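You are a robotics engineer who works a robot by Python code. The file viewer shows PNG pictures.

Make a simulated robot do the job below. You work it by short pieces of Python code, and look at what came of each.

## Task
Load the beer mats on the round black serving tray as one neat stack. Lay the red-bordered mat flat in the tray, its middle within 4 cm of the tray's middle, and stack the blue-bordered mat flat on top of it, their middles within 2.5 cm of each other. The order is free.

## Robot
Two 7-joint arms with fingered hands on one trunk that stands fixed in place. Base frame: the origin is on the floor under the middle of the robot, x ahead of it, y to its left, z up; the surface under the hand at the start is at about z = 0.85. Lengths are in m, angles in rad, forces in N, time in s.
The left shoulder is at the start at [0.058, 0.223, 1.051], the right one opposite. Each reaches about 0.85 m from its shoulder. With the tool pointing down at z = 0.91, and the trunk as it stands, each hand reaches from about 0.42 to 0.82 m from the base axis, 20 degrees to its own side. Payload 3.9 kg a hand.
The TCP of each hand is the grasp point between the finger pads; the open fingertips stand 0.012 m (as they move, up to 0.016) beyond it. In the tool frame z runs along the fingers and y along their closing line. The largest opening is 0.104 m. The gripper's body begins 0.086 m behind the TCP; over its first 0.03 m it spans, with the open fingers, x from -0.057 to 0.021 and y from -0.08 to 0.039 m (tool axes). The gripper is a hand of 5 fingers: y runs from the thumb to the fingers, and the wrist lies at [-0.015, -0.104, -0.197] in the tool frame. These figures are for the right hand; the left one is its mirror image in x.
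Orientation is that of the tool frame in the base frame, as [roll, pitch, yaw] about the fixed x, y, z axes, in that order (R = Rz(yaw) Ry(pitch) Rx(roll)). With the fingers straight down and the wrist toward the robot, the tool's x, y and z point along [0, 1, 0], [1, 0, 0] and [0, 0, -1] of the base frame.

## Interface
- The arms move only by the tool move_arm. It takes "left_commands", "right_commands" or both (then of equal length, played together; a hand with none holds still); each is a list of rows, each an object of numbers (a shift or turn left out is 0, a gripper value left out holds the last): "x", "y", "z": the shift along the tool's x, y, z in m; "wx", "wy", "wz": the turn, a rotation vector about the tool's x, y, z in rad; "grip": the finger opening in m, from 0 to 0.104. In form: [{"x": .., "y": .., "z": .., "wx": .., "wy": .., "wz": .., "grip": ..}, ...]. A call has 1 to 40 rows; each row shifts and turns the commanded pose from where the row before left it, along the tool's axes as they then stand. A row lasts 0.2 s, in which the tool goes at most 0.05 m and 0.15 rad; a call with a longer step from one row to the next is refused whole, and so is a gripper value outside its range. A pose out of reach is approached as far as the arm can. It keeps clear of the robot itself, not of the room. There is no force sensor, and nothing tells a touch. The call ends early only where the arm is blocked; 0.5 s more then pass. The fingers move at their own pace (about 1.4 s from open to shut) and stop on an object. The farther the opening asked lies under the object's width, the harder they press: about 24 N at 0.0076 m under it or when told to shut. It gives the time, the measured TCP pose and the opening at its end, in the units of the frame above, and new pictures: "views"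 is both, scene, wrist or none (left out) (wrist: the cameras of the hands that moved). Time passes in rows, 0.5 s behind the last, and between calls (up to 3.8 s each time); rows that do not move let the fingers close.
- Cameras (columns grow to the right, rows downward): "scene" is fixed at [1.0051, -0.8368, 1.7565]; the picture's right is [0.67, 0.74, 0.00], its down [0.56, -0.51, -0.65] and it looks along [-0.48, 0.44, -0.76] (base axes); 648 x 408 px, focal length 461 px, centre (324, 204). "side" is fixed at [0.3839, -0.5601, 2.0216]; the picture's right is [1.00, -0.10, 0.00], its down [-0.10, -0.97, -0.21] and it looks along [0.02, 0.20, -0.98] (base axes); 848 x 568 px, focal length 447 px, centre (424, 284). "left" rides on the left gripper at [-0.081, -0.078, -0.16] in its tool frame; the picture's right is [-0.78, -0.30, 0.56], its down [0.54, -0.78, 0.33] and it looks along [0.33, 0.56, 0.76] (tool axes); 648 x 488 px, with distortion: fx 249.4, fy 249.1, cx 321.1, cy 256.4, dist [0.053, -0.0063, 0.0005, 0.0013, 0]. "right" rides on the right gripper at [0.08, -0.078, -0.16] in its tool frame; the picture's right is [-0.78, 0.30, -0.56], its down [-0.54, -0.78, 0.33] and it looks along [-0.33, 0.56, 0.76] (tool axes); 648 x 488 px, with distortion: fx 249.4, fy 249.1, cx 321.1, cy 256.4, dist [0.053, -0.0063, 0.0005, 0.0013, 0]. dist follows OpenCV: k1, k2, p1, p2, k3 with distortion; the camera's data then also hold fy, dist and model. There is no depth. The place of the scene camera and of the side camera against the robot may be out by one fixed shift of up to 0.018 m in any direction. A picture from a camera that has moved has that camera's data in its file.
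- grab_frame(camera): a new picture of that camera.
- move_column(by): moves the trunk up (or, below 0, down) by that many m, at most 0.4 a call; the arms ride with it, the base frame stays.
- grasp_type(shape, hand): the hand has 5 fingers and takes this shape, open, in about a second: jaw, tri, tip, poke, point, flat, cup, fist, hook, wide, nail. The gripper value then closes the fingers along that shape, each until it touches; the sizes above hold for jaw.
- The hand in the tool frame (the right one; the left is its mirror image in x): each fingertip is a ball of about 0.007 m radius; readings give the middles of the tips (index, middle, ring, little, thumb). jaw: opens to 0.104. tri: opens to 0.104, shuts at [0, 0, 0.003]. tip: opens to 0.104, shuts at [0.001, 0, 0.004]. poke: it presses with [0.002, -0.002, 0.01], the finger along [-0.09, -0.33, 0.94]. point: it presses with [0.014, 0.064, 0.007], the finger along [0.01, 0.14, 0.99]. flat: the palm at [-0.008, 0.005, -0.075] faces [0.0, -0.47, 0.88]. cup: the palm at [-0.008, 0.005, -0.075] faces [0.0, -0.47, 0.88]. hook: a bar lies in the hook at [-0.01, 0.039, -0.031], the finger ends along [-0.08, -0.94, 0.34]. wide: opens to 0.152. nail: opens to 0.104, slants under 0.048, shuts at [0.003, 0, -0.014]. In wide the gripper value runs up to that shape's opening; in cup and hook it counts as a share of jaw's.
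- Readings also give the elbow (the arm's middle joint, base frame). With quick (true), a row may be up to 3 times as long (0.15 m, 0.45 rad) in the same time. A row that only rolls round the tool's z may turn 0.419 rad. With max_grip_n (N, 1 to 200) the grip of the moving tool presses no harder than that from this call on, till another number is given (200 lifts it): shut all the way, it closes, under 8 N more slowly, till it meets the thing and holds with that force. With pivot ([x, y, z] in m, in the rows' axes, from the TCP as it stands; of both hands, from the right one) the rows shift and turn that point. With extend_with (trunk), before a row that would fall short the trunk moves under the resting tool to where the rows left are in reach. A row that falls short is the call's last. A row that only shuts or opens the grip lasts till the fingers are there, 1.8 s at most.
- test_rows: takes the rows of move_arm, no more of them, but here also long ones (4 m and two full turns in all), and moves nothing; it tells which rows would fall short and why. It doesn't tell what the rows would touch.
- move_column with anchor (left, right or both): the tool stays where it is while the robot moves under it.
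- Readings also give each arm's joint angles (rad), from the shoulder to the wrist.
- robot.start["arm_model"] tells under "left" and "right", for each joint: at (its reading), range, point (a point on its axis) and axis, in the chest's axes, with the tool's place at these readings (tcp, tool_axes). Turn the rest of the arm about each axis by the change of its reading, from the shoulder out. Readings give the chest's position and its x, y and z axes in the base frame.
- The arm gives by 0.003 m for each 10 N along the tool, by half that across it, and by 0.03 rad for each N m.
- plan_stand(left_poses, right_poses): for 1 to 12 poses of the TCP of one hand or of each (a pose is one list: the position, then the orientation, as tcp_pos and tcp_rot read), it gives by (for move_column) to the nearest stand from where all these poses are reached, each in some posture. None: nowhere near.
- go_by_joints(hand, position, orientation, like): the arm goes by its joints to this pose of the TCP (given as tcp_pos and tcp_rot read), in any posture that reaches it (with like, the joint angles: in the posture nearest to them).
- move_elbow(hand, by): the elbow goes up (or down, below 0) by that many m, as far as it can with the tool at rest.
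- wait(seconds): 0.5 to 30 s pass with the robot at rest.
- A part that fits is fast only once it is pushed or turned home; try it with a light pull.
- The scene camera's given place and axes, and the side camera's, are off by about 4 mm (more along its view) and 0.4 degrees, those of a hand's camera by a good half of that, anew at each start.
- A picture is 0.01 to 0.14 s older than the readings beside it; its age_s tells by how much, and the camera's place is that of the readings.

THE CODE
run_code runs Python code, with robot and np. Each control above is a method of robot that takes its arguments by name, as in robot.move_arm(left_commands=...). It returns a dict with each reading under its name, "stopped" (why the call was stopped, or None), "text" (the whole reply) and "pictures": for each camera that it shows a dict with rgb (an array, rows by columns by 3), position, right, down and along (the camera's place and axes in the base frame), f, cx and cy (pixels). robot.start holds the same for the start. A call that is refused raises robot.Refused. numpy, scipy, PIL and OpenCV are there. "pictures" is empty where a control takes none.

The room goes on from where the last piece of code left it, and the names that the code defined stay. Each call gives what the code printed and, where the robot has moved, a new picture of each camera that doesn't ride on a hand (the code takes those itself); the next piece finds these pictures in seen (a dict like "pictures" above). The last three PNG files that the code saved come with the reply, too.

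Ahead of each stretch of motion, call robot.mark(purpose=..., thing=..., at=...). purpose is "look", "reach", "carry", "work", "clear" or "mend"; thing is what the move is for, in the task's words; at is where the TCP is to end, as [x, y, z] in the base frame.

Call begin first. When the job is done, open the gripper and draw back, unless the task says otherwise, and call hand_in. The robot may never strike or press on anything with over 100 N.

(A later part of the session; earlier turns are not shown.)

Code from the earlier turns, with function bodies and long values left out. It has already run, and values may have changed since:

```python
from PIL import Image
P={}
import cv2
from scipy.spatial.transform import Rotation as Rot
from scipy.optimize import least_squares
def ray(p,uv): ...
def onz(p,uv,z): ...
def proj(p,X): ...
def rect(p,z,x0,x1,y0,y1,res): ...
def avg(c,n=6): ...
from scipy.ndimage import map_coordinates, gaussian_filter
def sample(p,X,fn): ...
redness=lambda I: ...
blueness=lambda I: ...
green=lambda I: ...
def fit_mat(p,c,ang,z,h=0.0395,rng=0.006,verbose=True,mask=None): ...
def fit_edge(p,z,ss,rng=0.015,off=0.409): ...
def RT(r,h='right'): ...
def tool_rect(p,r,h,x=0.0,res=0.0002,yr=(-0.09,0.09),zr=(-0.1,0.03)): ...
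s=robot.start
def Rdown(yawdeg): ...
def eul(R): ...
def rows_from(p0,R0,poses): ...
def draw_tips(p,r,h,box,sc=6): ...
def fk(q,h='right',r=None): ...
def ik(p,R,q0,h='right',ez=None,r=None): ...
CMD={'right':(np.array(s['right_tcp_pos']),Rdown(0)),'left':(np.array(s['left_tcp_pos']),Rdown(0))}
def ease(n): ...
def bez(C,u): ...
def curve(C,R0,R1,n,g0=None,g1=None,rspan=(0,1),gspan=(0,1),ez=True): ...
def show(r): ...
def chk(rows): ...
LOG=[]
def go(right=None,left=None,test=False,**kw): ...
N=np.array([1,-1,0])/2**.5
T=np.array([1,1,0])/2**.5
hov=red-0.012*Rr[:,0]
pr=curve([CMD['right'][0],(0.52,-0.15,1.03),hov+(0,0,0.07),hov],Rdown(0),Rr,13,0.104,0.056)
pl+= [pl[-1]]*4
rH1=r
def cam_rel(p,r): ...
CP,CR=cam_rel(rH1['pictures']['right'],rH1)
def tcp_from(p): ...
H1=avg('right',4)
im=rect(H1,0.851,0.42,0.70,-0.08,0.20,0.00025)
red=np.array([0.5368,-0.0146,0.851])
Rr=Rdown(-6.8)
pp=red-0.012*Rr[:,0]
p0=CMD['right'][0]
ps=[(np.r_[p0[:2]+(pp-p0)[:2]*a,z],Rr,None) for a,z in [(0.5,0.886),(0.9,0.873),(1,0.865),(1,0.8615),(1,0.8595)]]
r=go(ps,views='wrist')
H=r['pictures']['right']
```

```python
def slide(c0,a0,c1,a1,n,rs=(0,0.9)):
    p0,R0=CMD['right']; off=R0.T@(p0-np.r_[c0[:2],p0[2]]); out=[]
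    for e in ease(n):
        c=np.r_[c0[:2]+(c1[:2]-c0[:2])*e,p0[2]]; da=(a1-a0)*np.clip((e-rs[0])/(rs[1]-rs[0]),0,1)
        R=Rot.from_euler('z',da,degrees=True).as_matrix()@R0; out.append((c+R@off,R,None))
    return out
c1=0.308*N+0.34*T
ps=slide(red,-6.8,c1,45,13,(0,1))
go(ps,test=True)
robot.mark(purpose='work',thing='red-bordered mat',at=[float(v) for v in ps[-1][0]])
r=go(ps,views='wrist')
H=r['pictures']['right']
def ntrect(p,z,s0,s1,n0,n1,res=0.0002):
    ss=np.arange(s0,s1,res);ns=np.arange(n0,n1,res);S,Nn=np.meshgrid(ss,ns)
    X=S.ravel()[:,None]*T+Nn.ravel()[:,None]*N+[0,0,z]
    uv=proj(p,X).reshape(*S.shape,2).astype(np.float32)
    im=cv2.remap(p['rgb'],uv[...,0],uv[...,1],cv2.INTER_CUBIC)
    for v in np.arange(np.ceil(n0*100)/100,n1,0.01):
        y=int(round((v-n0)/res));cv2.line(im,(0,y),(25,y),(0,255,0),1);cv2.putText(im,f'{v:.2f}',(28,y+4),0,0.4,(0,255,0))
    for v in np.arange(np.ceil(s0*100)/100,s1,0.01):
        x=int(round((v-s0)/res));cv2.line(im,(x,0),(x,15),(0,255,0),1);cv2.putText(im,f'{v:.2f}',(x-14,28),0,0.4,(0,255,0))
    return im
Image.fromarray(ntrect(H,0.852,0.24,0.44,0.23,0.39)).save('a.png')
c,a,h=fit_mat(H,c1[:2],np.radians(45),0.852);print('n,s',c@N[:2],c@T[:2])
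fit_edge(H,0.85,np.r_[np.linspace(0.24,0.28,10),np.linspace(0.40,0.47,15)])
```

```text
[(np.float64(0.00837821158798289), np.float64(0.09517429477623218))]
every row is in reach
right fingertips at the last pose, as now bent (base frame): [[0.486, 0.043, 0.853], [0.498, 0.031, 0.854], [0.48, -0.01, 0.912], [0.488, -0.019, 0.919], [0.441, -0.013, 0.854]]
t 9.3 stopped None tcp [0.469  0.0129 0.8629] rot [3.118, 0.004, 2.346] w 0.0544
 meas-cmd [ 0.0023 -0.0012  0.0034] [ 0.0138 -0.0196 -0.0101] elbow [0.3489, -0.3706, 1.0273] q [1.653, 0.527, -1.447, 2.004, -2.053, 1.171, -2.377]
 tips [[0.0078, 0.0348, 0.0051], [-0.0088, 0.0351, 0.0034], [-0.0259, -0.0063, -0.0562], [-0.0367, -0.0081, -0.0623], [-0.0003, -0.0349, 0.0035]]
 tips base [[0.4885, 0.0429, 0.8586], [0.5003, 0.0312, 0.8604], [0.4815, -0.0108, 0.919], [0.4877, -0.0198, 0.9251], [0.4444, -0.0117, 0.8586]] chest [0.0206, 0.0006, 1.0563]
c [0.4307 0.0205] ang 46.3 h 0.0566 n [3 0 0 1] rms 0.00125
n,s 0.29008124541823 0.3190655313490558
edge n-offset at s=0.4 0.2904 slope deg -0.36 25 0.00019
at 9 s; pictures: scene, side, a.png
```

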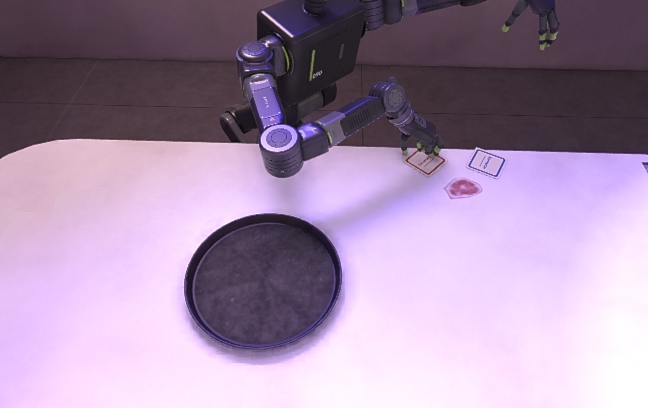

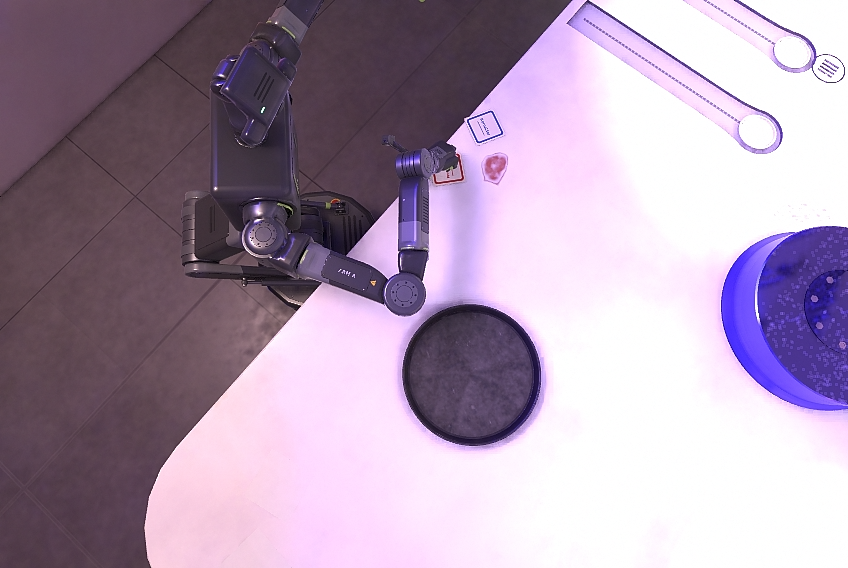

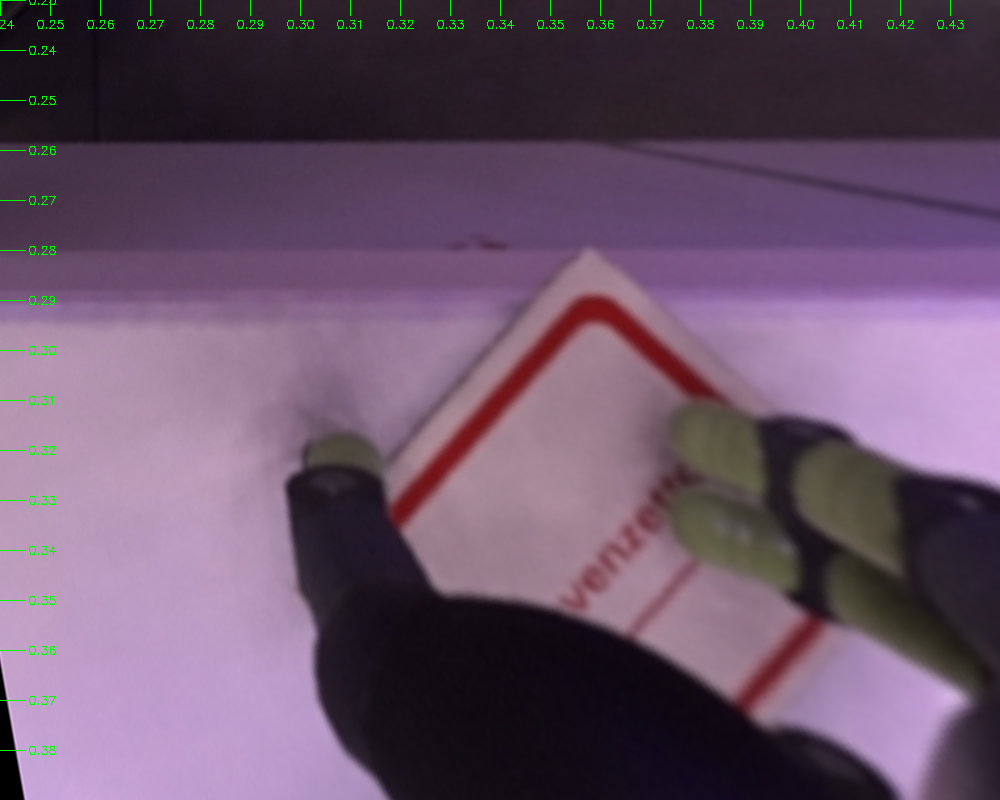

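```python
r2=r;H2=avg('right',3)
c,a,h=fit_mat(H2,(0.3606*T+0.343*N)[:2],np.radians(2.3),0.8515,rng=0.005);print('n,s',c@N[:2],c@T[:2])
from scipy.optimize import minimize
def R2(a):return np.array([[np.cos(a),-np.sin(a)],[np.sin(a),np.cos(a)]])
HW=0.0452
def qsim(c,a,traj,tips,w,ratio,rho=1.0,sub=4):
    c=np.array(c[:2],float)
    for (p0,y0),(p1,y1) in zip(traj[:-1],traj[1:]):
      for k in range(sub):
        pa=p0+(p1-p0)*k/sub;pb=p0+(p1-p0)*(k+1)/sub;ya=y0+(y1-y0)*k/sub;yb=y0+(y1-y0)*(k+1)/sub
        Fa=pa+tips@R2(ya).T;Fb=pb+tips@R2(yb).T
        loc=(Fa-c)@R2(a);on=(np.abs(loc)<HW).all(1)
        if not on.any():continue
        ww=w*on;cop=(ww[:,None]*loc).sum(0)/ww.sum()
        sg=np.array([[1,1],[1,-1],[-1,1],[-1,-1]]);ld=np.clip(1+sg@cop/HW,0,None);ld*=ww.sum()/ld.sum()
        K=(sg*HW*rho)@R2(a).T;rf=Fa-c;vf=(Fb-Fa)*1000
        def cost(x):
            v=lambda r_:x[:2]+x[2]*np.c_[-r_[:,1],r_[:,0]]/0.05
            return ratio*(ld*np.sqrt((v(K)**2).sum(1)+1e-3)).sum()+(ww*np.sqrt(((v(rf)-vf)**2).sum(1)+1e-3)).sum()
        x=minimize(cost,np.r_[vf.mean(0),0]).x/1000;c+=x[:2];a+=x[2]/0.05
    return c,a
# hand frame in 2D: first axis = tool y, second = tool x
tips=np.array([[0.034,0.008],[0.035,-0.009],[-0.034,0]]);w=np.array([.25,.25,.5])
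yaw=lambda R:np.arctan2(R[1,1],R[0,1])
traj=[(pp[:2],np.radians(-6.8))]+[(q[0][:2],yaw(q[1])) for q in ps]
for ww in (w,np.array([.4,.4,.2]),np.array([.15,.15,.7])):
  for ratio in (0.4,0.5,0.6,0.7,0.8,0.9,1.0):
    cc,aa=qsim(red,np.radians(-6.8),traj,tips,ww,ratio);print(ww,ratio,round(cc@N[:2],4),round(cc@T[:2],4),round(np.degrees(aa),1))
Image.fromarray(draw_tips(H2,r2,'right',(180,180,400,400),5)).save('a.png')
Image.fromarray(H2['rgb']).resize((1296,976),Image.BICUBIC).save('b.png')
```

```text
c [0.4989 0.0132] ang 3.6 h 0.0385 n [ 8 10 17  0] rms 0.00043
n,s 0.34342707263828587 0.36206885659683785
[0.25 0.25 0.5 ] 0.4 0.3084 0.3406 44.2
[0.25 0.25 0.5 ] 0.5 0.3087 0.3408 43.8
[0.25 0.25 0.5 ] 0.6 0.309 0.3412 43.2
[0.25 0.25 0.5 ] 0.7 0.3101 0.3418 41.5
[0.25 0.25 0.5 ] 0.8 0.3144 0.3434 35.1
[0.25 0.25 0.5 ] 0.9 0.3256 0.3478 21.2
[0.25 0.25 0.5 ] 1.0 0.3693 0.3681 -4.5
[0.4 0.4 0.2] 0.4 0.3081 0.3404 44.1
[0.4 0.4 0.2] 0.5 0.3083 0.3406 43.8
[0.4 0.4 0.2] 0.6 0.3084 0.3408 43.4
[0.4 0.4 0.2] 0.7 0.3087 0.3412 42.8
[0.4 0.4 0.2] 0.8 0.3094 0.3421 41.3
[0.4 0.4 0.2] 0.9 0.3177 0.3478 28.5
[0.4 0.4 0.2] 1.0 0.3692 0.3683 -4.6
[0.15 0.15 0.7 ] 0.4 0.3087 0.3408 43.9
[0.15 0.15 0.7 ] 0.5 0.3093 0.3412 43.0
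[0.15 0.15 0.7 ] 0.6 0.3114 0.342 39.7
[0.15 0.15 0.7 ] 0.7 0.3158 0.3431 33.1
[0.15 0.15 0.7 ] 0.8 0.3221 0.3441 24.1
[0.15 0.15 0.7 ] 0.9 0.3309 0.3468 14.3
[0.15 0.15 0.7 ] 1.0 0.3694 0.3679 -4.4
at 9 s; pictures: a.png, b.png
```

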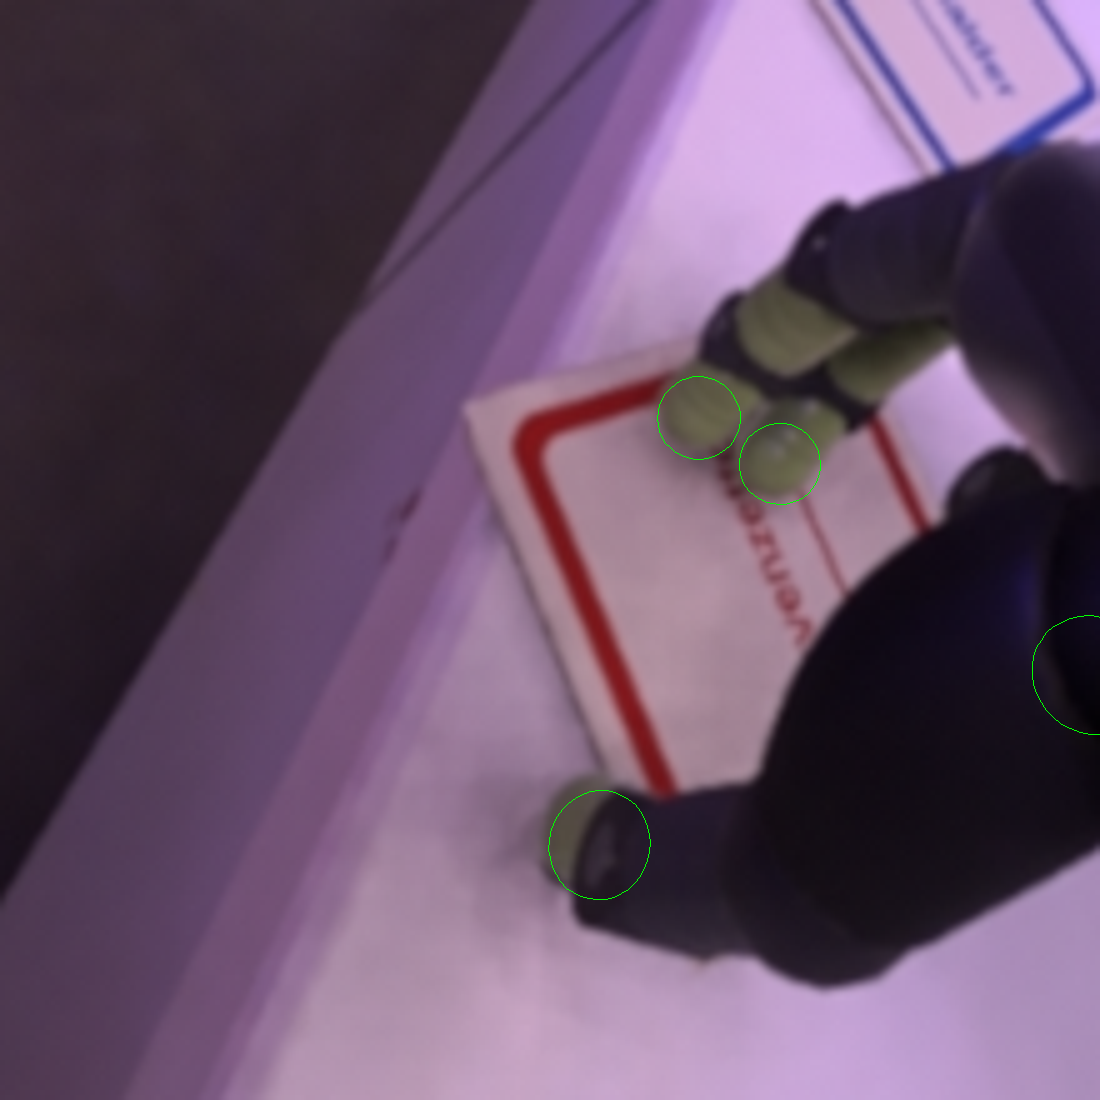

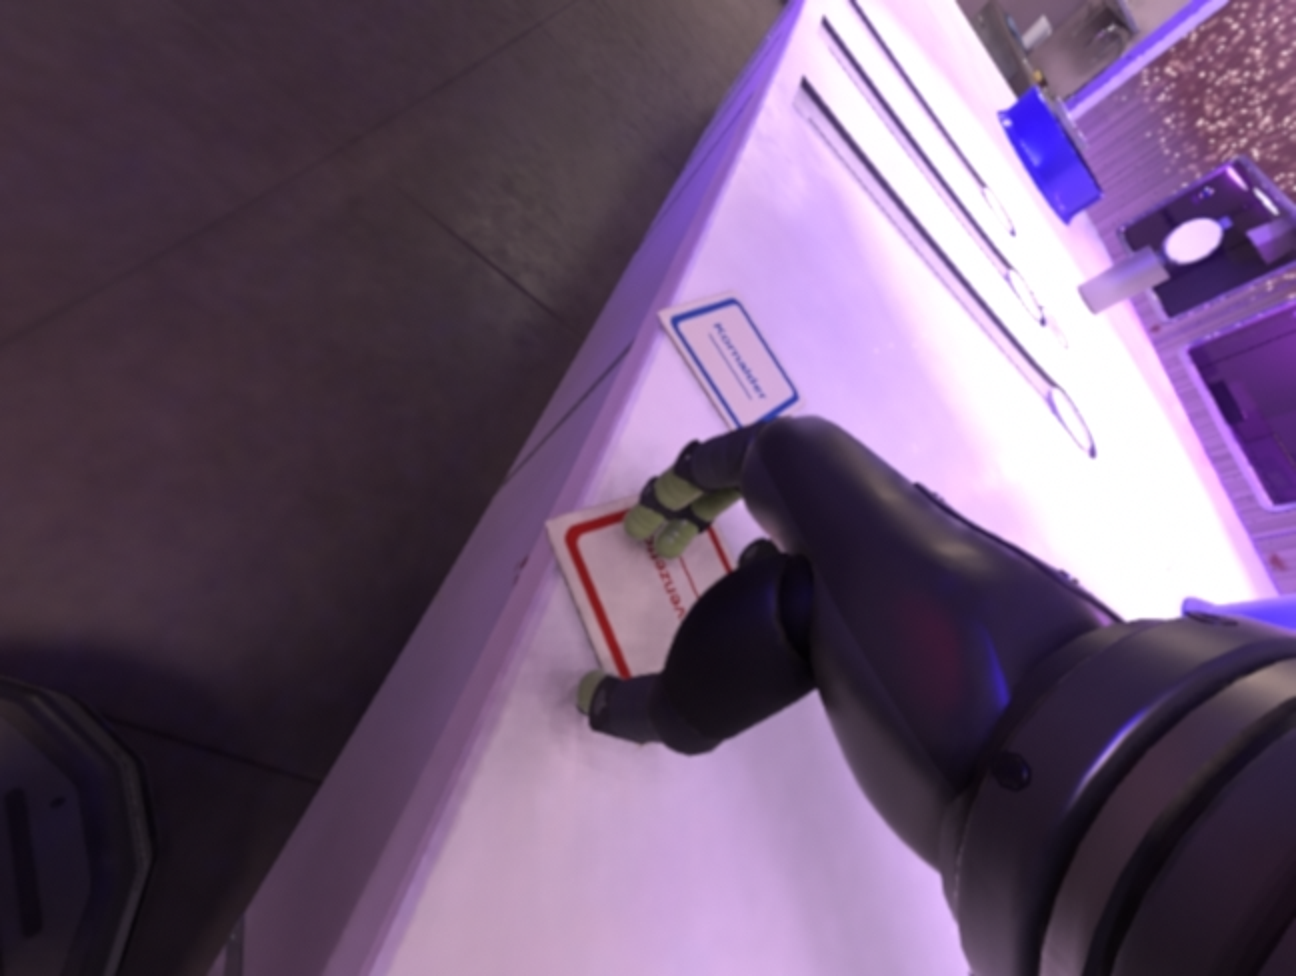

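```python
Hp=LOG[1]['pictures']['right']
def crop(p,b,sc):return np.array(Image.fromarray(p['rgb'][b[1]:b[3],b[0]:b[2]]).resize(((b[2]-b[0])*sc,(b[3]-b[1])*sc),Image.BICUBIC))
def grid(im,sc,st=5):
    im=im.copy()
    for k in range(0,im.shape[0],sc*st):
        for j in range(0,im.shape[1],sc*st): cv2.circle(im,(j,k),1,(0,255,0),-1)
    return im
top=np.hstack([grid(crop(p,(305,235,355,285),10),10) for p in (H1,Hp,H2)])
bot=np.hstack([grid(crop(p,(275,325,325,375),10),10) for p in (H1,Hp,H2)])
Image.fromarray(np.vstack([top,bot])).save('a.png')
S=avg('scene',4);Image.fromarray(crop(S,(385,110,465,185),14)).save('b.png')
L=avg('left',4);print(proj(L,[0.48,0.02,0.85]));Image.fromarray(L['rgb']).save('c.png')
```

```text
[[737.79300573 243.00716949]]
at 9 s; pictures: a.png, b.png, c.png
```

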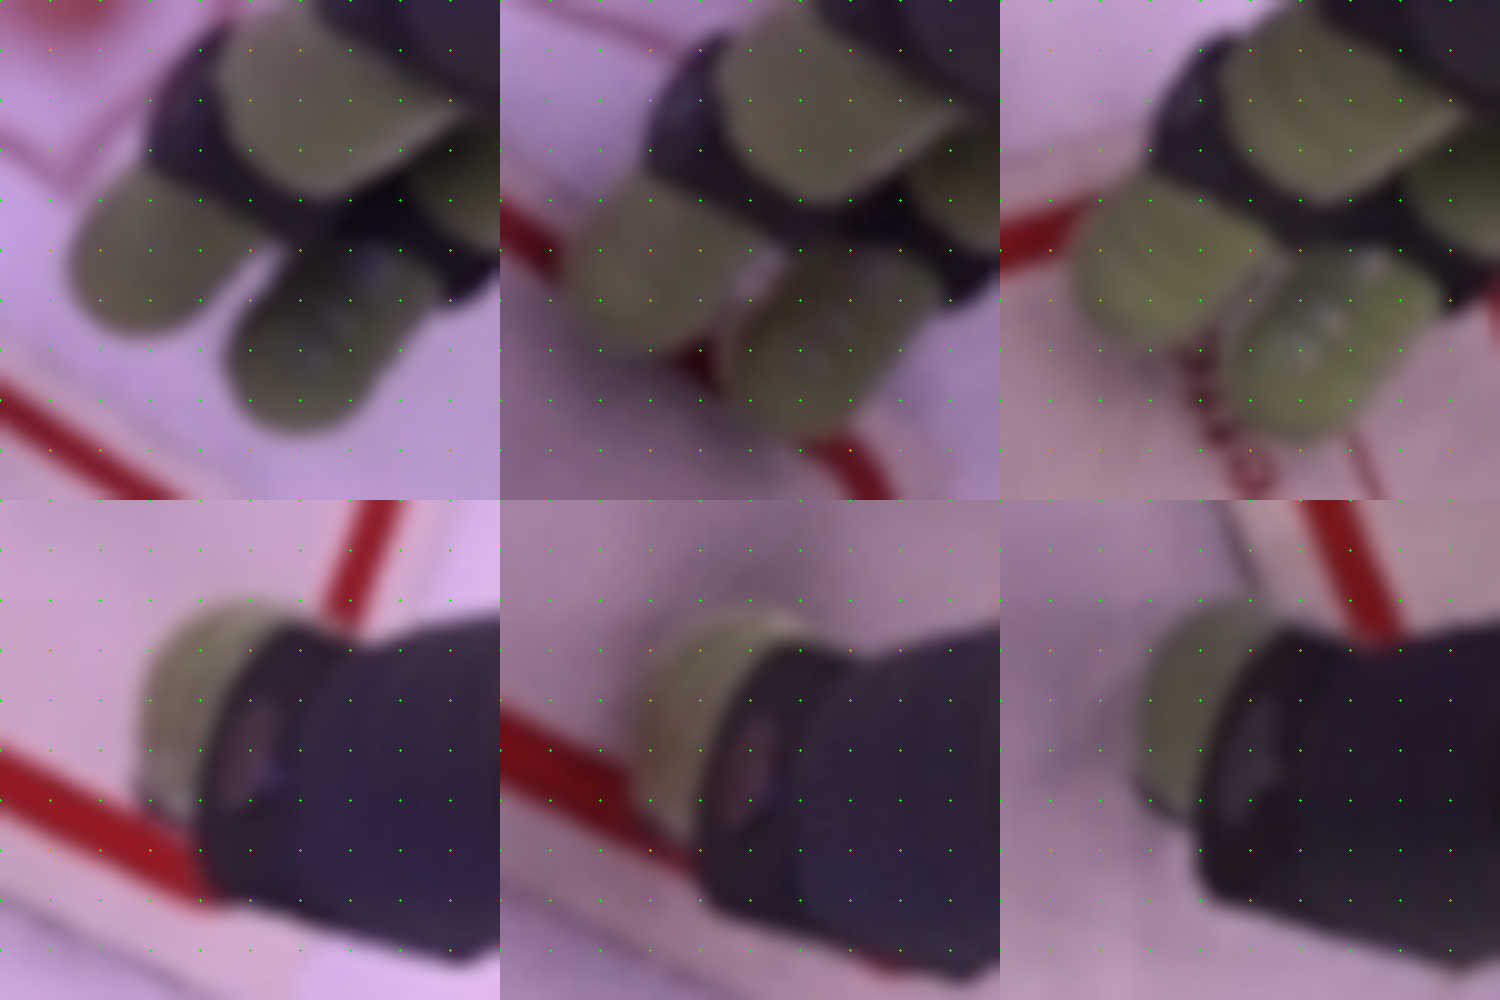

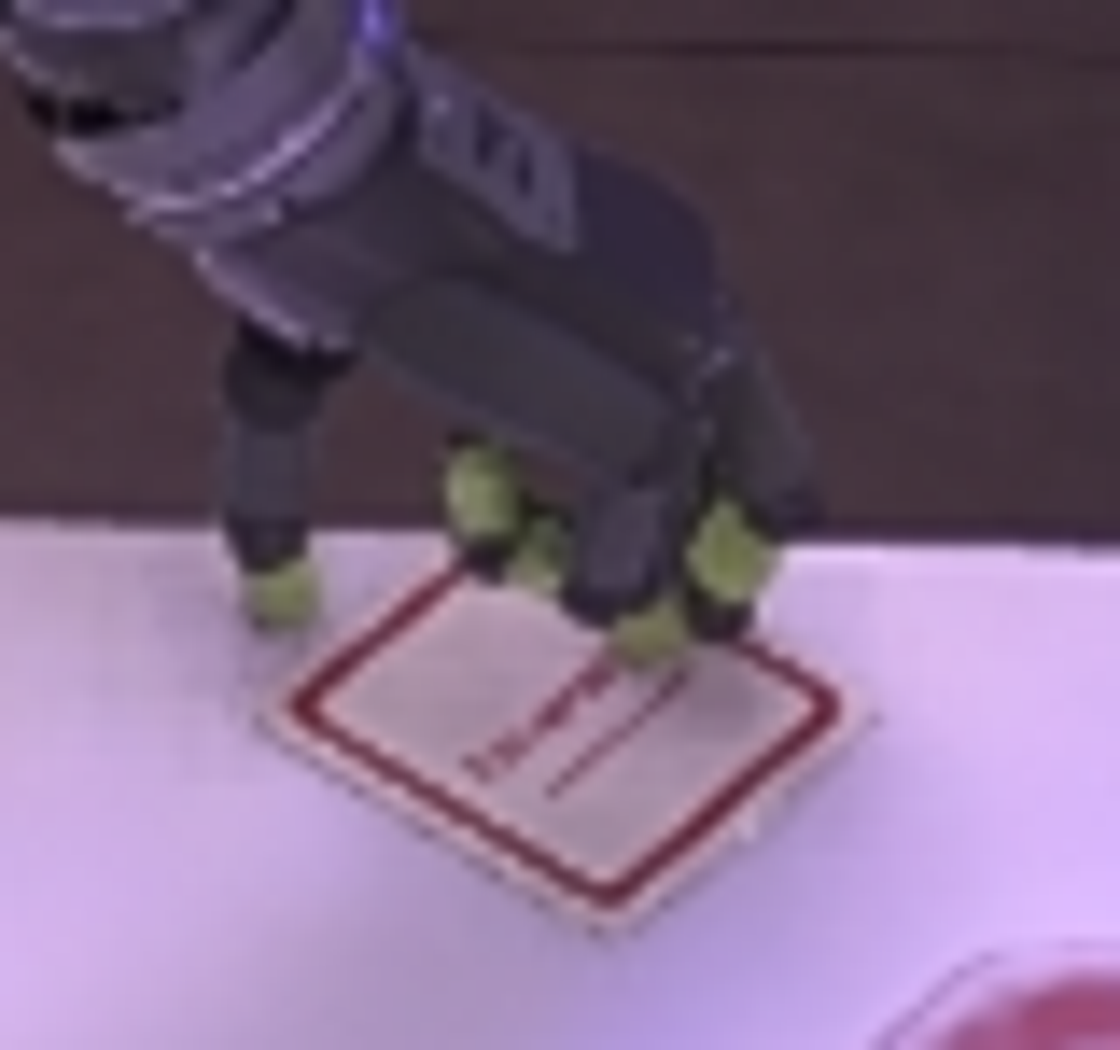

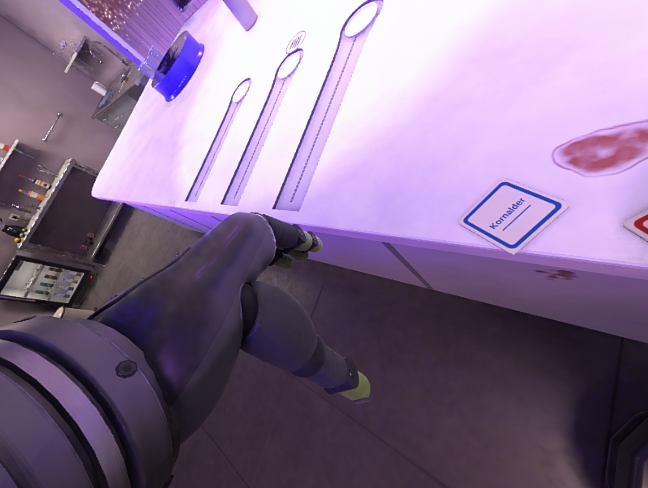

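```python
def icmd():
    r=robot.test_rows(right_commands=[dict(x=0.0)]);return r['right fingertips at the last pose, as now bent (base frame)']
print('internal',icmd())
p0,R0=CMD['right'];th=np.array([0,-0.035,0.011]);tp=p0+R0@th
tilt=lambda deg,R:Rot.from_rotvec(-R[:,0]*np.radians(deg)).as_matrix()@R
ps=[]
for d,ti in [((0,0,0.0005),2.5),((0.002,-0.003,0.001),5),((0.0065,-0.008,0.001),5),((0.013,-0.0115,0.001),5),((0.021,-0.015,0.001),5),((0.029,-0.018,0.001),5),((0.036,-0.020,0.001),5),((0.040,-0.021,0.001),5)]:
    R=tilt(ti,R0);ps.append((tp+d-R@th,R,None))
print((ps[-1][0]+ps[-1][1]@[0,0.035,0.011]).round(4),(ps[-1][0]+ps[-1][1]@th).round(4))
robot.mark(purpose='mend',thing='red-bordered mat',at=[float(v) for v in ps[-1][0]])
r=go(ps,views='wrist');H=r['pictures']['right']
Image.fromarray(ntrect(H,0.851,0.26,0.50,0.26,0.44)).save('a.png')
```

```text
internal [[0.486, 0.043, 0.853], [0.498, 0.031, 0.853], [0.481, -0.009, 0.913], [0.488, -0.019, 0.919], [0.442, -0.012, 0.854]]
[0.5313 0.0177 0.8556] [ 0.4819 -0.0316  0.8495]
t 11.4 stopped None tcp [ 0.5055 -0.0094  0.8641] rot [3.064, -0.001, 2.355] w 0.0577
 meas-cmd [-0.0004 -0.0018  0.0006] [-0.0061  0.0076 -0.0012] elbow [0.3378, -0.3944, 1.0227] q [1.634, 0.6, -1.431, 1.936, -2.025, 1.063, -2.513]
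 tips [[0.0098, 0.0352, 0.0048], [-0.0088, 0.0351, 0.0034], [-0.0255, -0.0079, -0.0559], [-0.0367, -0.0081, -0.0623], [-0.0022, -0.0379, 0.0032]]
 tips base [[0.5237, 0.0226, 0.8621], [0.5367, 0.0093, 0.8634], [0.5149, -0.0361, 0.9192], [0.5223, -0.0445, 0.9255], [0.4805, -0.0375, 0.858]] chest [0.0199, 0.0015, 1.0551]
at 11 s; pictures: scene, side, a.png
```

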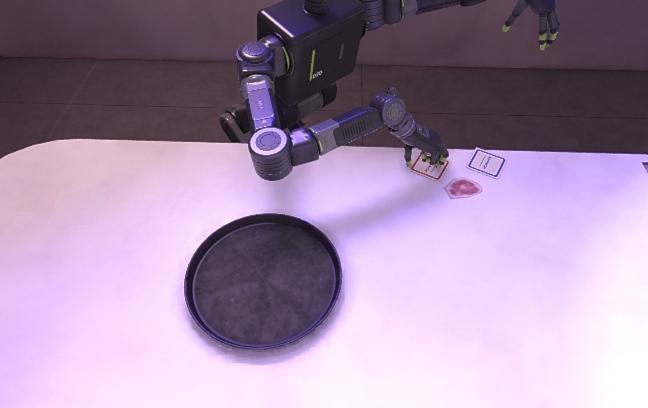

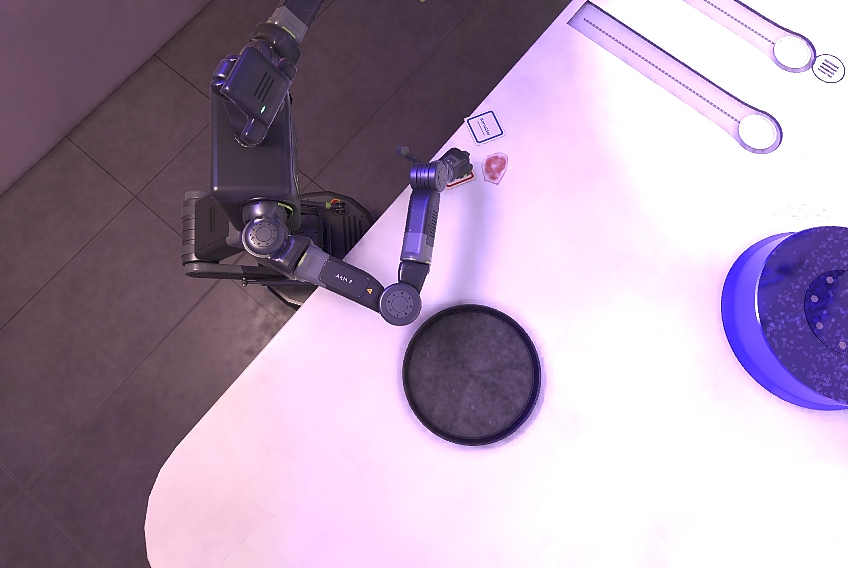

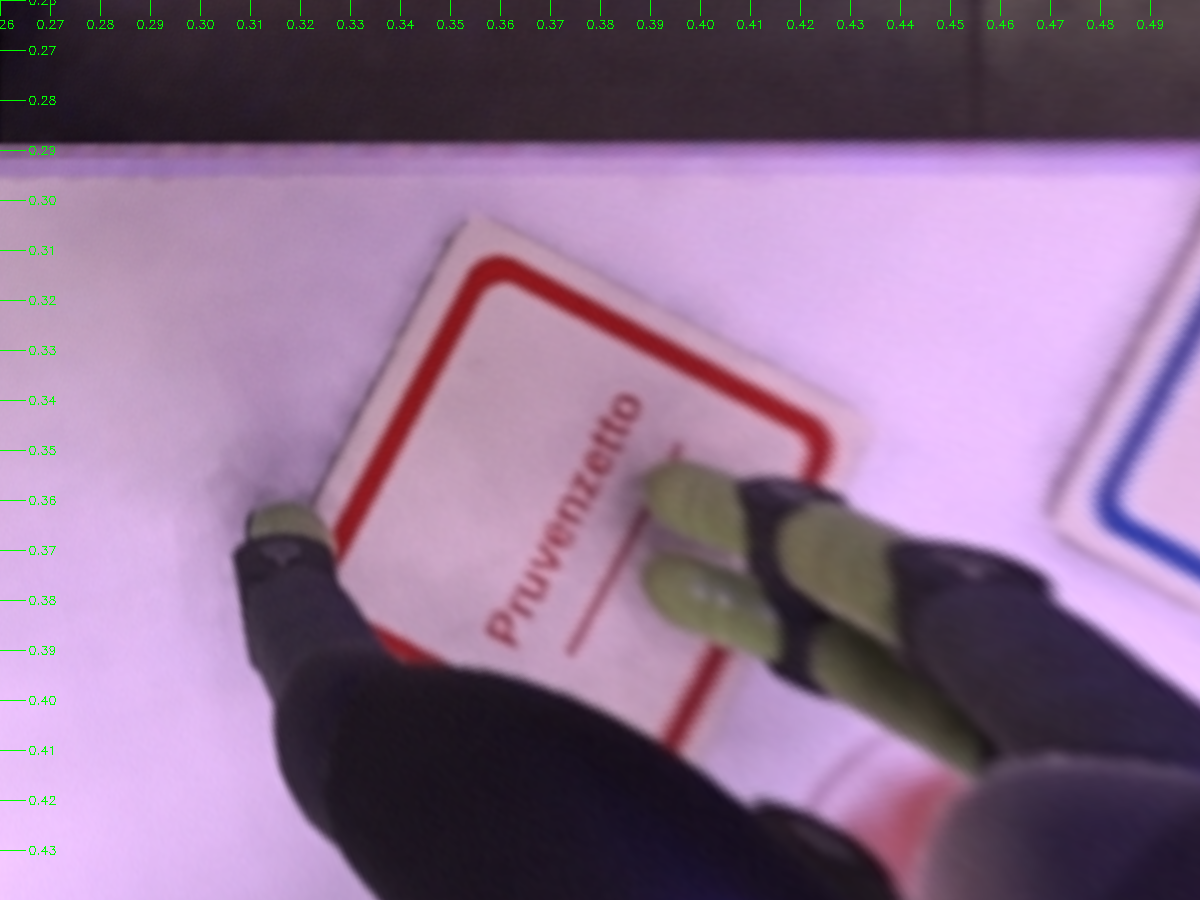

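```python
def fit_mat2(p,c,ang,z,col='r',h=0.0387,rng=0.006,fixh=False,verbose=True):
    fn=(lambda I:(I[...,0]-I[...,1])/(I[...,0]+I[...,1]+20)) if col=='r' else (lambda I:(I[...,2]-I[...,0])/(I[...,2]+I[...,0]+20))
    I=p['rgb'].astype(float);F=fn(I);G=I[...,1]
    c=np.array(c[:2],float)
    for it in range(4):
        pts=[];ks=[]
        for k in range(4):
            a=ang+k*np.pi/2; n=np.array([np.cos(a),np.sin(a)]); t=np.array([-n[1],n[0]])
            for s_ in np.linspace(-0.031,0.031,25):
                r=np.linspace(h-rng,h+rng,49)
                uv=proj(p,np.c_[c+s_*t+r[:,None]*n,np.full(len(r),z)])
                f=map_coordinates(F,[uv[:,1],uv[:,0]],order=1,mode='nearest');v=map_coordinates(G,[uv[:,1],uv[:,0]],order=1,mode='nearest')
                lo,hi=v[:4].mean(),v[-4:].mean();base=min(lo,hi)
                if f.max()-max(f[0],f[-1])<0.12 or base-v.min()<20 or base<0.7*max(lo,hi): continue
                w=np.clip(base-v-0.3*(base-v.min()),0,None)
                pts.append(c+s_*t+(w*r).sum()/w.sum()*n); ks.append(k)
        pts=np.array(pts);ks=np.array(ks)
        def f(x):
            a=x[2]+ks*np.pi/2
            return np.r_[(pts[:,0]-x[0])*np.cos(a)+(pts[:,1]-x[1])*np.sin(a)-x[3],(x[3]-0.0387)*(30 if fixh else 0.3)]
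        so=least_squares(f,[*c,ang,h],loss='soft_l1',f_scale=0.0004)
        c=so.x[:2];ang=so.x[2];h=so.x[3]
    if verbose: print('c',c.round(4),'n,s',round(c@N[:2],4),round(c@T[:2],4),'ang',round(np.degrees(ang),1),'h',round(h,4),np.bincount(ks,minlength=4),'rms',round(np.std(so.fun),5))
    return c,ang,h
c,a,h=fit_mat2(H,0.3735*T+0.3635*N,np.radians(17.5),0.851)
print('internal',icmd())
def pushpath(c,a,u0,gam,da,rho=0.062,rp=0.0045,n=200):
    c=np.array(c[:2]);out=[];rl=np.array([u0,-HW]);Fl=np.array([np.sin(gam),np.cos(gam)]);lever=rl[0]*Fl[1]-rl[1]*Fl[0]
    for k in range(n+1):
        out.append((c.copy(),a,c+R2(a)@[u0,-HW-rp]))
        c=c+R2(a+da/n/2)@Fl*(rho**2/lever*da/n);a+=da/n
    return out
for g in (0,10,20):
    o=pushpath(c,a,0.031,np.radians(g),np.radians(50)-a)
    print(g,[ (round(q[0]@N[:2],3),round(q[0]@T[:2],3),round(np.degrees(q[1])),'pusher',round(q[2]@N[:2],3),round(q[2]@T[:2],3)) for q in o[::100]])
```

```text
c [0.5217 0.0071] n,s 0.3638 0.3739 ang 17.3 h 0.0387 [ 9 25 21  0] rms 3e-05
internal [[0.525, 0.022, 0.86], [0.538, 0.009, 0.86], [0.516, -0.035, 0.916], [0.523, -0.045, 0.922], [0.481, -0.037, 0.854]]
0 [(np.float64(0.364), np.float64(0.374), 17, 'pusher', np.float64(0.422), np.float64(0.378)), (np.float64(0.331), np.float64(0.386), 34, 'pusher', np.float64(0.385), np.float64(0.406)), (np.float64(0.295), np.float64(0.388), 50, 'pusher', np.float64(0.342), np.float64(0.423))]
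10 [(np.float64(0.364), np.float64(0.374), 17, 'pusher', np.float64(0.422), np.float64(0.378)), (np.float64(0.339), np.float64(0.388), 34, 'pusher', np.float64(0.394), np.float64(0.409)), (np.float64(0.311), np.float64(0.394), 50, 'pusher', np.float64(0.358), np.float64(0.43))]
20 [(np.float64(0.364), np.float64(0.374), 17, 'pusher', np.float64(0.422), np.float64(0.378)), (np.float64(0.345), np.float64(0.389), 34, 'pusher', np.float64(0.4), np.float64(0.41)), (np.float64(0.322), np.float64(0.399), 50, 'pusher', np.float64(0.369), np.float64(0.434))]
at 11 s; pictures: scene, side
```

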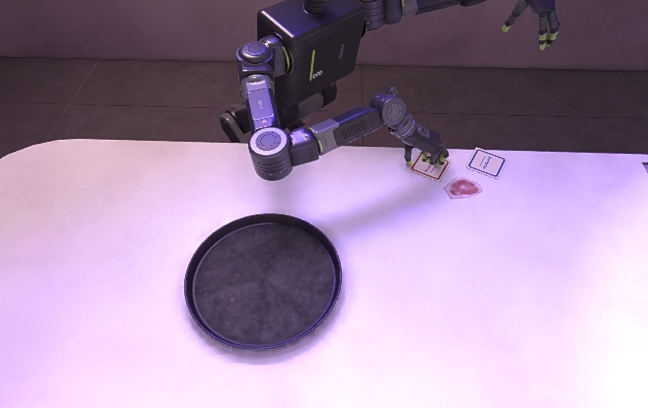

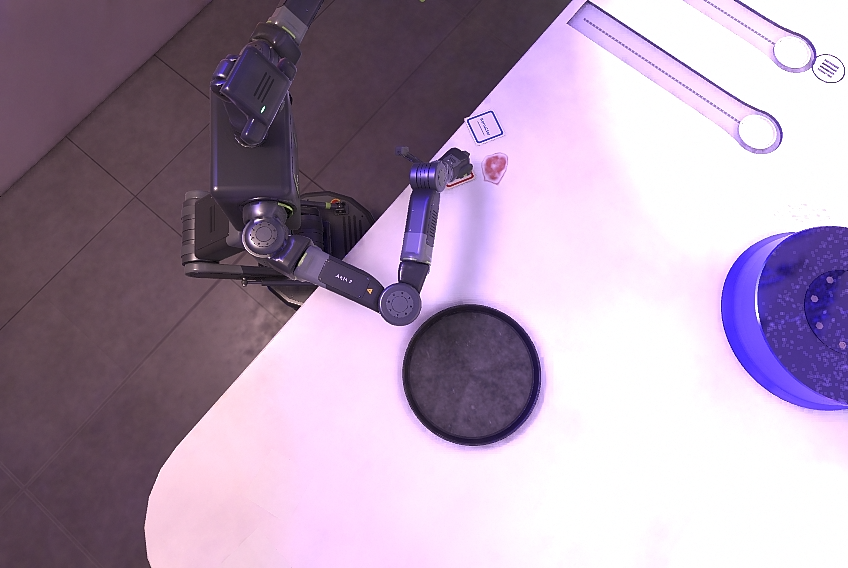

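```python
Rf=Rot.from_rotvec(Rdown(45)[:,1]*np.radians(0)).as_matrix()@tilt(-0.7,Rdown(45))
Rf=Rot.from_rotvec(T*np.radians(-1.5)).as_matrix()@Rf
IX=np.array([0.0087,0.032,0.011])
print('index/middle/thumb z rel',[(Rf@v)[2].round(4) for v in (IX,[-0.009,0.032,0.011],[0,-0.033,0.011])])
def at_index(xy,z,R=None):
    R=Rf if R is None else R; p=np.r_[xy[:2],0]-R@IX;p[2]=z;return p
o=pushpath(c,a,0.030,np.radians(20),np.radians(50)-a,rho=0.064)
st=o[0][2]-0.007*(R2(a)@[0.2,0.98])
p0,R0=CMD['right'];ZP=0.8597
pa=at_index(st,ZP+0.003)
ps=curve([p0,p0+(-0.004,-0.001,0.022),pa+(0.003,-0.005,0.022),pa],R0,Rf,6,0.056,0.050)
ps+=[(at_index(st+(o[0][2]-st)*0.15,ZP),Rf,None),(at_index(o[0][2],ZP),Rf,None)]
ps+=[(at_index(o[k][2],ZP),Rf,None) for k in (20,45,70,95,120,145,168,185,195)]
print(np.array([q[0] for q in ps]).round(4));print(o[195][0]@N[:2])
robot.mark(purpose='work',thing='red-bordered mat',at=[float(v) for v in ps[-1][0]])
r=go(ps,views='wrist');H=r['pictures']['right']
Image.fromarray(ntrect(H,0.851,0.30,0.52,0.24,0.42)).save('a.png')
try: c,a,h=fit_mat2(H,o[195][0],o[195][1],0.851,rng=0.008)
except Exception as e: print(e)
```

```text
index/middle/thumb z rel [np.float64(-0.0116), np.float64(-0.0112), np.float64(-0.0106)]
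[[ 0.5071 -0.0113  0.8713]
 [ 0.515  -0.0232  0.8776]
 [ 0.5266 -0.0388  0.8796]
 [ 0.5386 -0.0542  0.8775]
 [ 0.5474 -0.0651  0.8709]
 [ 0.5492 -0.0669  0.8627]
 [ 0.5491 -0.0658  0.8597]
 [ 0.5485 -0.0599  0.8597]
 [ 0.5507 -0.052   0.8597]
 [ 0.5528 -0.042   0.8597]
 [ 0.5543 -0.0318  0.8597]
 [ 0.555  -0.0216  0.8597]
 [ 0.5549 -0.0114  0.8597]
 [ 0.5542 -0.0011  0.8597]
 [ 0.5528  0.0082  0.8597]
 [ 0.5514  0.015   0.8597]
 [ 0.5505  0.019   0.8597]]
0.320008163278998
t 15.3 stopped None tcp [0.5536 0.0168 0.8617] rot [3.141, 0.027, 2.352] w 0.0503
 meas-cmd [ 0.0031 -0.0022  0.002 ] [ 0.0085 -0.0097 -0.0039] elbow [0.3623, -0.3418, 1.0322] q [1.67, 0.428, -1.447, 1.662, -1.946, 1.101, -2.642]
 tips [[0.0083, 0.0334, 0.0054], [-0.0093, 0.0325, 0.0047], [-0.0255, -0.0079, -0.0559], [-0.0367, -0.0081, -0.0623], [-0.0002, -0.0324, 0.0033]]
 tips base [[0.5716, 0.0461, 0.8561], [0.5833, 0.033, 0.8573], [0.5649, -0.0058, 0.9183], [0.5725, -0.0138, 0.925], [0.5308, -0.0062, 0.8584]] chest [0.0202, 0.0012, 1.0551]
too many indices for array: array is 1-dimensional, but 2 were indexed
at 15 s; pictures: scene, side, a.png
```

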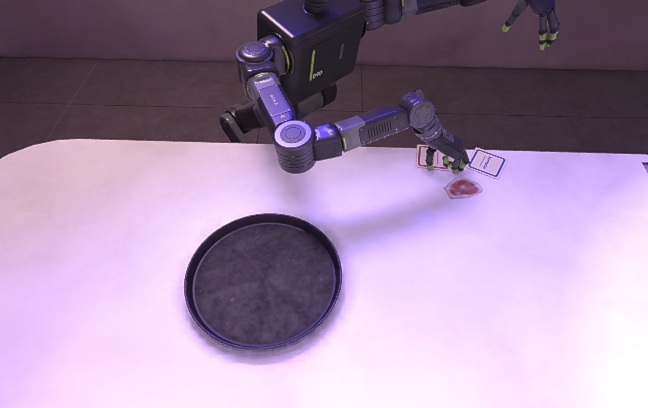

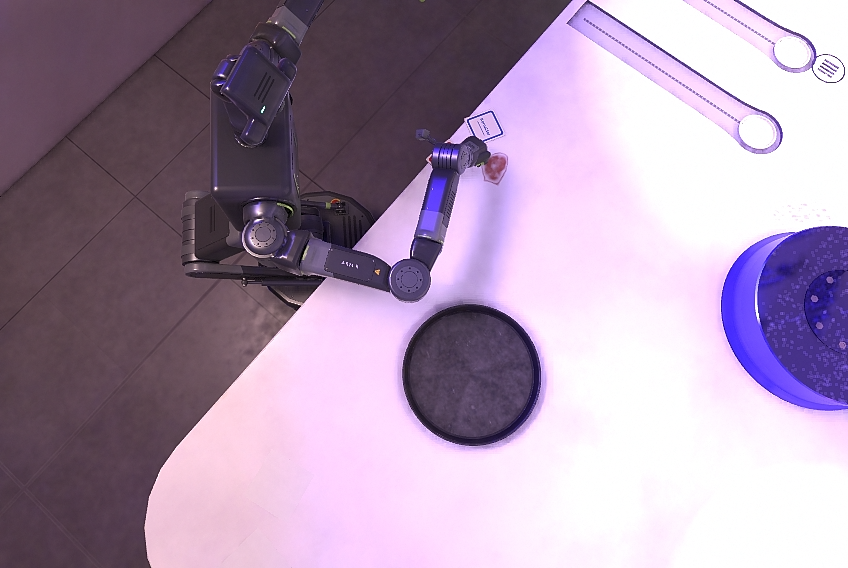

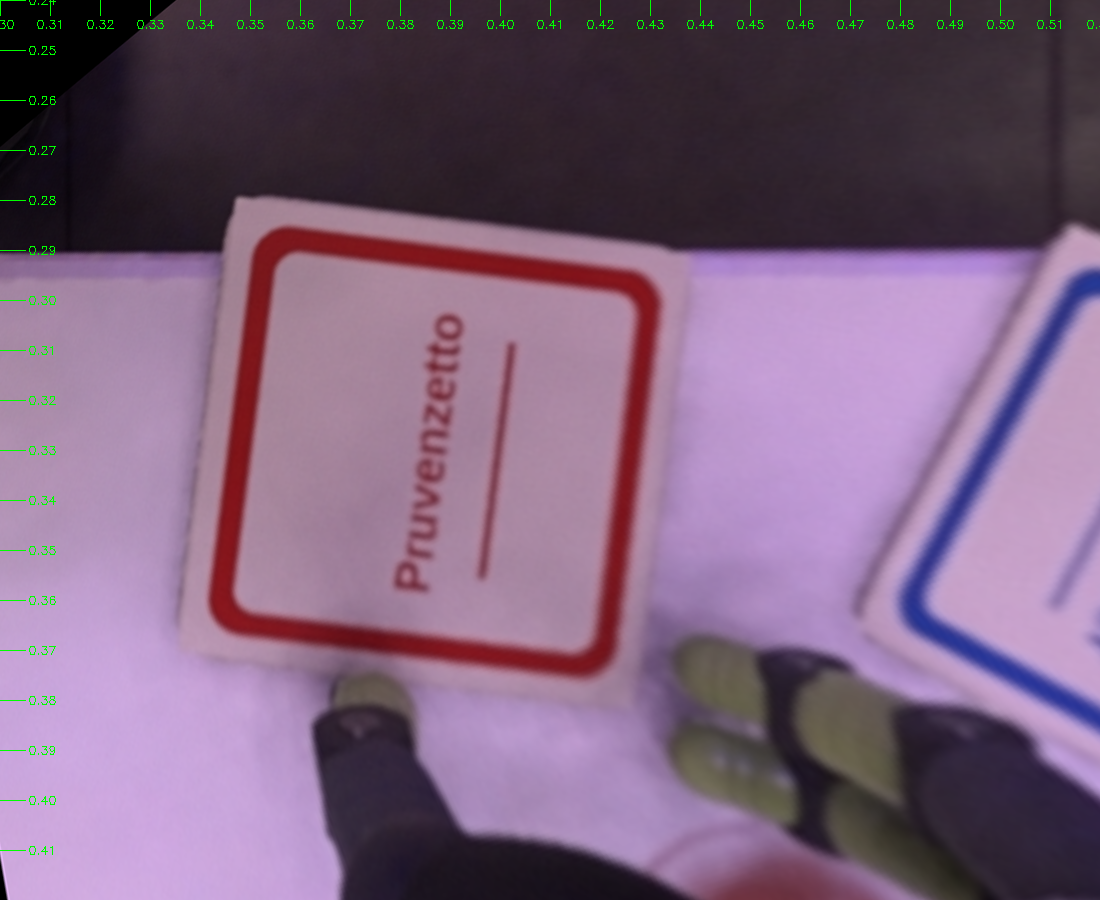

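```python
c,a,h=fit_mat2(H,0.3875*T+0.3305*N,np.radians(38),0.851)
ns=lambda n,s_:(n*N+s_*T)[:2]
ps=[(at_index(ns(n,s_),ZP+dz),Rf,None) for n,s_,dz in [(0.376,0.436,0.003),(0.388,0.430,0.005),(0.392,0.419,0.004),(0.389,0.4125,0.0005),(0.383,0.413,0),(0.375,0.416,0),(0.367,0.4195,0),(0.359,0.4225,0),(0.354,0.424,0),(0.352,0.4245,0)]]
robot.mark(purpose='mend',thing='red-bordered mat',at=[float(v) for v in ps[-1][0]])
r=go(ps,views='wrist');H=r['pictures']['right']
Image.fromarray(ntrect(H,0.851,0.30,0.52,0.23,0.41)).save('a.png')
try: c,a,h=fit_mat2(H,ns(0.308,0.39),np.radians(49),0.851,rng=0.008)
except Exception as e: print(e)
```

```text
c [0.5072 0.0399] n,s 0.3304 0.3869 ang 37.7 h 0.0388 [25 25 25 25] rms 3e-05
t 17.8 stopped None tcp [0.5344 0.0206 0.862 ] rot [-3.141, 0.027, 2.352] w 0.0483
 meas-cmd [ 0.0019 -0.0022  0.0023] [ 0.0076 -0.0088 -0.0039] elbow [0.361, -0.3441, 1.0306] q [1.669, 0.44, -1.449, 1.731, -1.97, 1.122, -2.581]
 tips [[0.0089, 0.0304, 0.0043], [-0.0093, 0.0325, 0.0047], [-0.0255, -0.0079, -0.0559], [-0.0367, -0.0081, -0.0623], [-0.0002, -0.0324, 0.0033]]
 tips base [[0.5498, 0.0482, 0.8574], [0.5641, 0.0368, 0.8575], [0.5457, -0.002, 0.9186], [0.5533, -0.0099, 0.9253], [0.5116, -0.0024, 0.8587]] chest [0.0199, 0.0011, 1.0551]
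c [0.4918 0.0535] n,s 0.3099 0.3855 ang 51.6 h 0.0387 [25 24 25 22] rms 4e-05
at 18 s; pictures: scene, side, a.png
```

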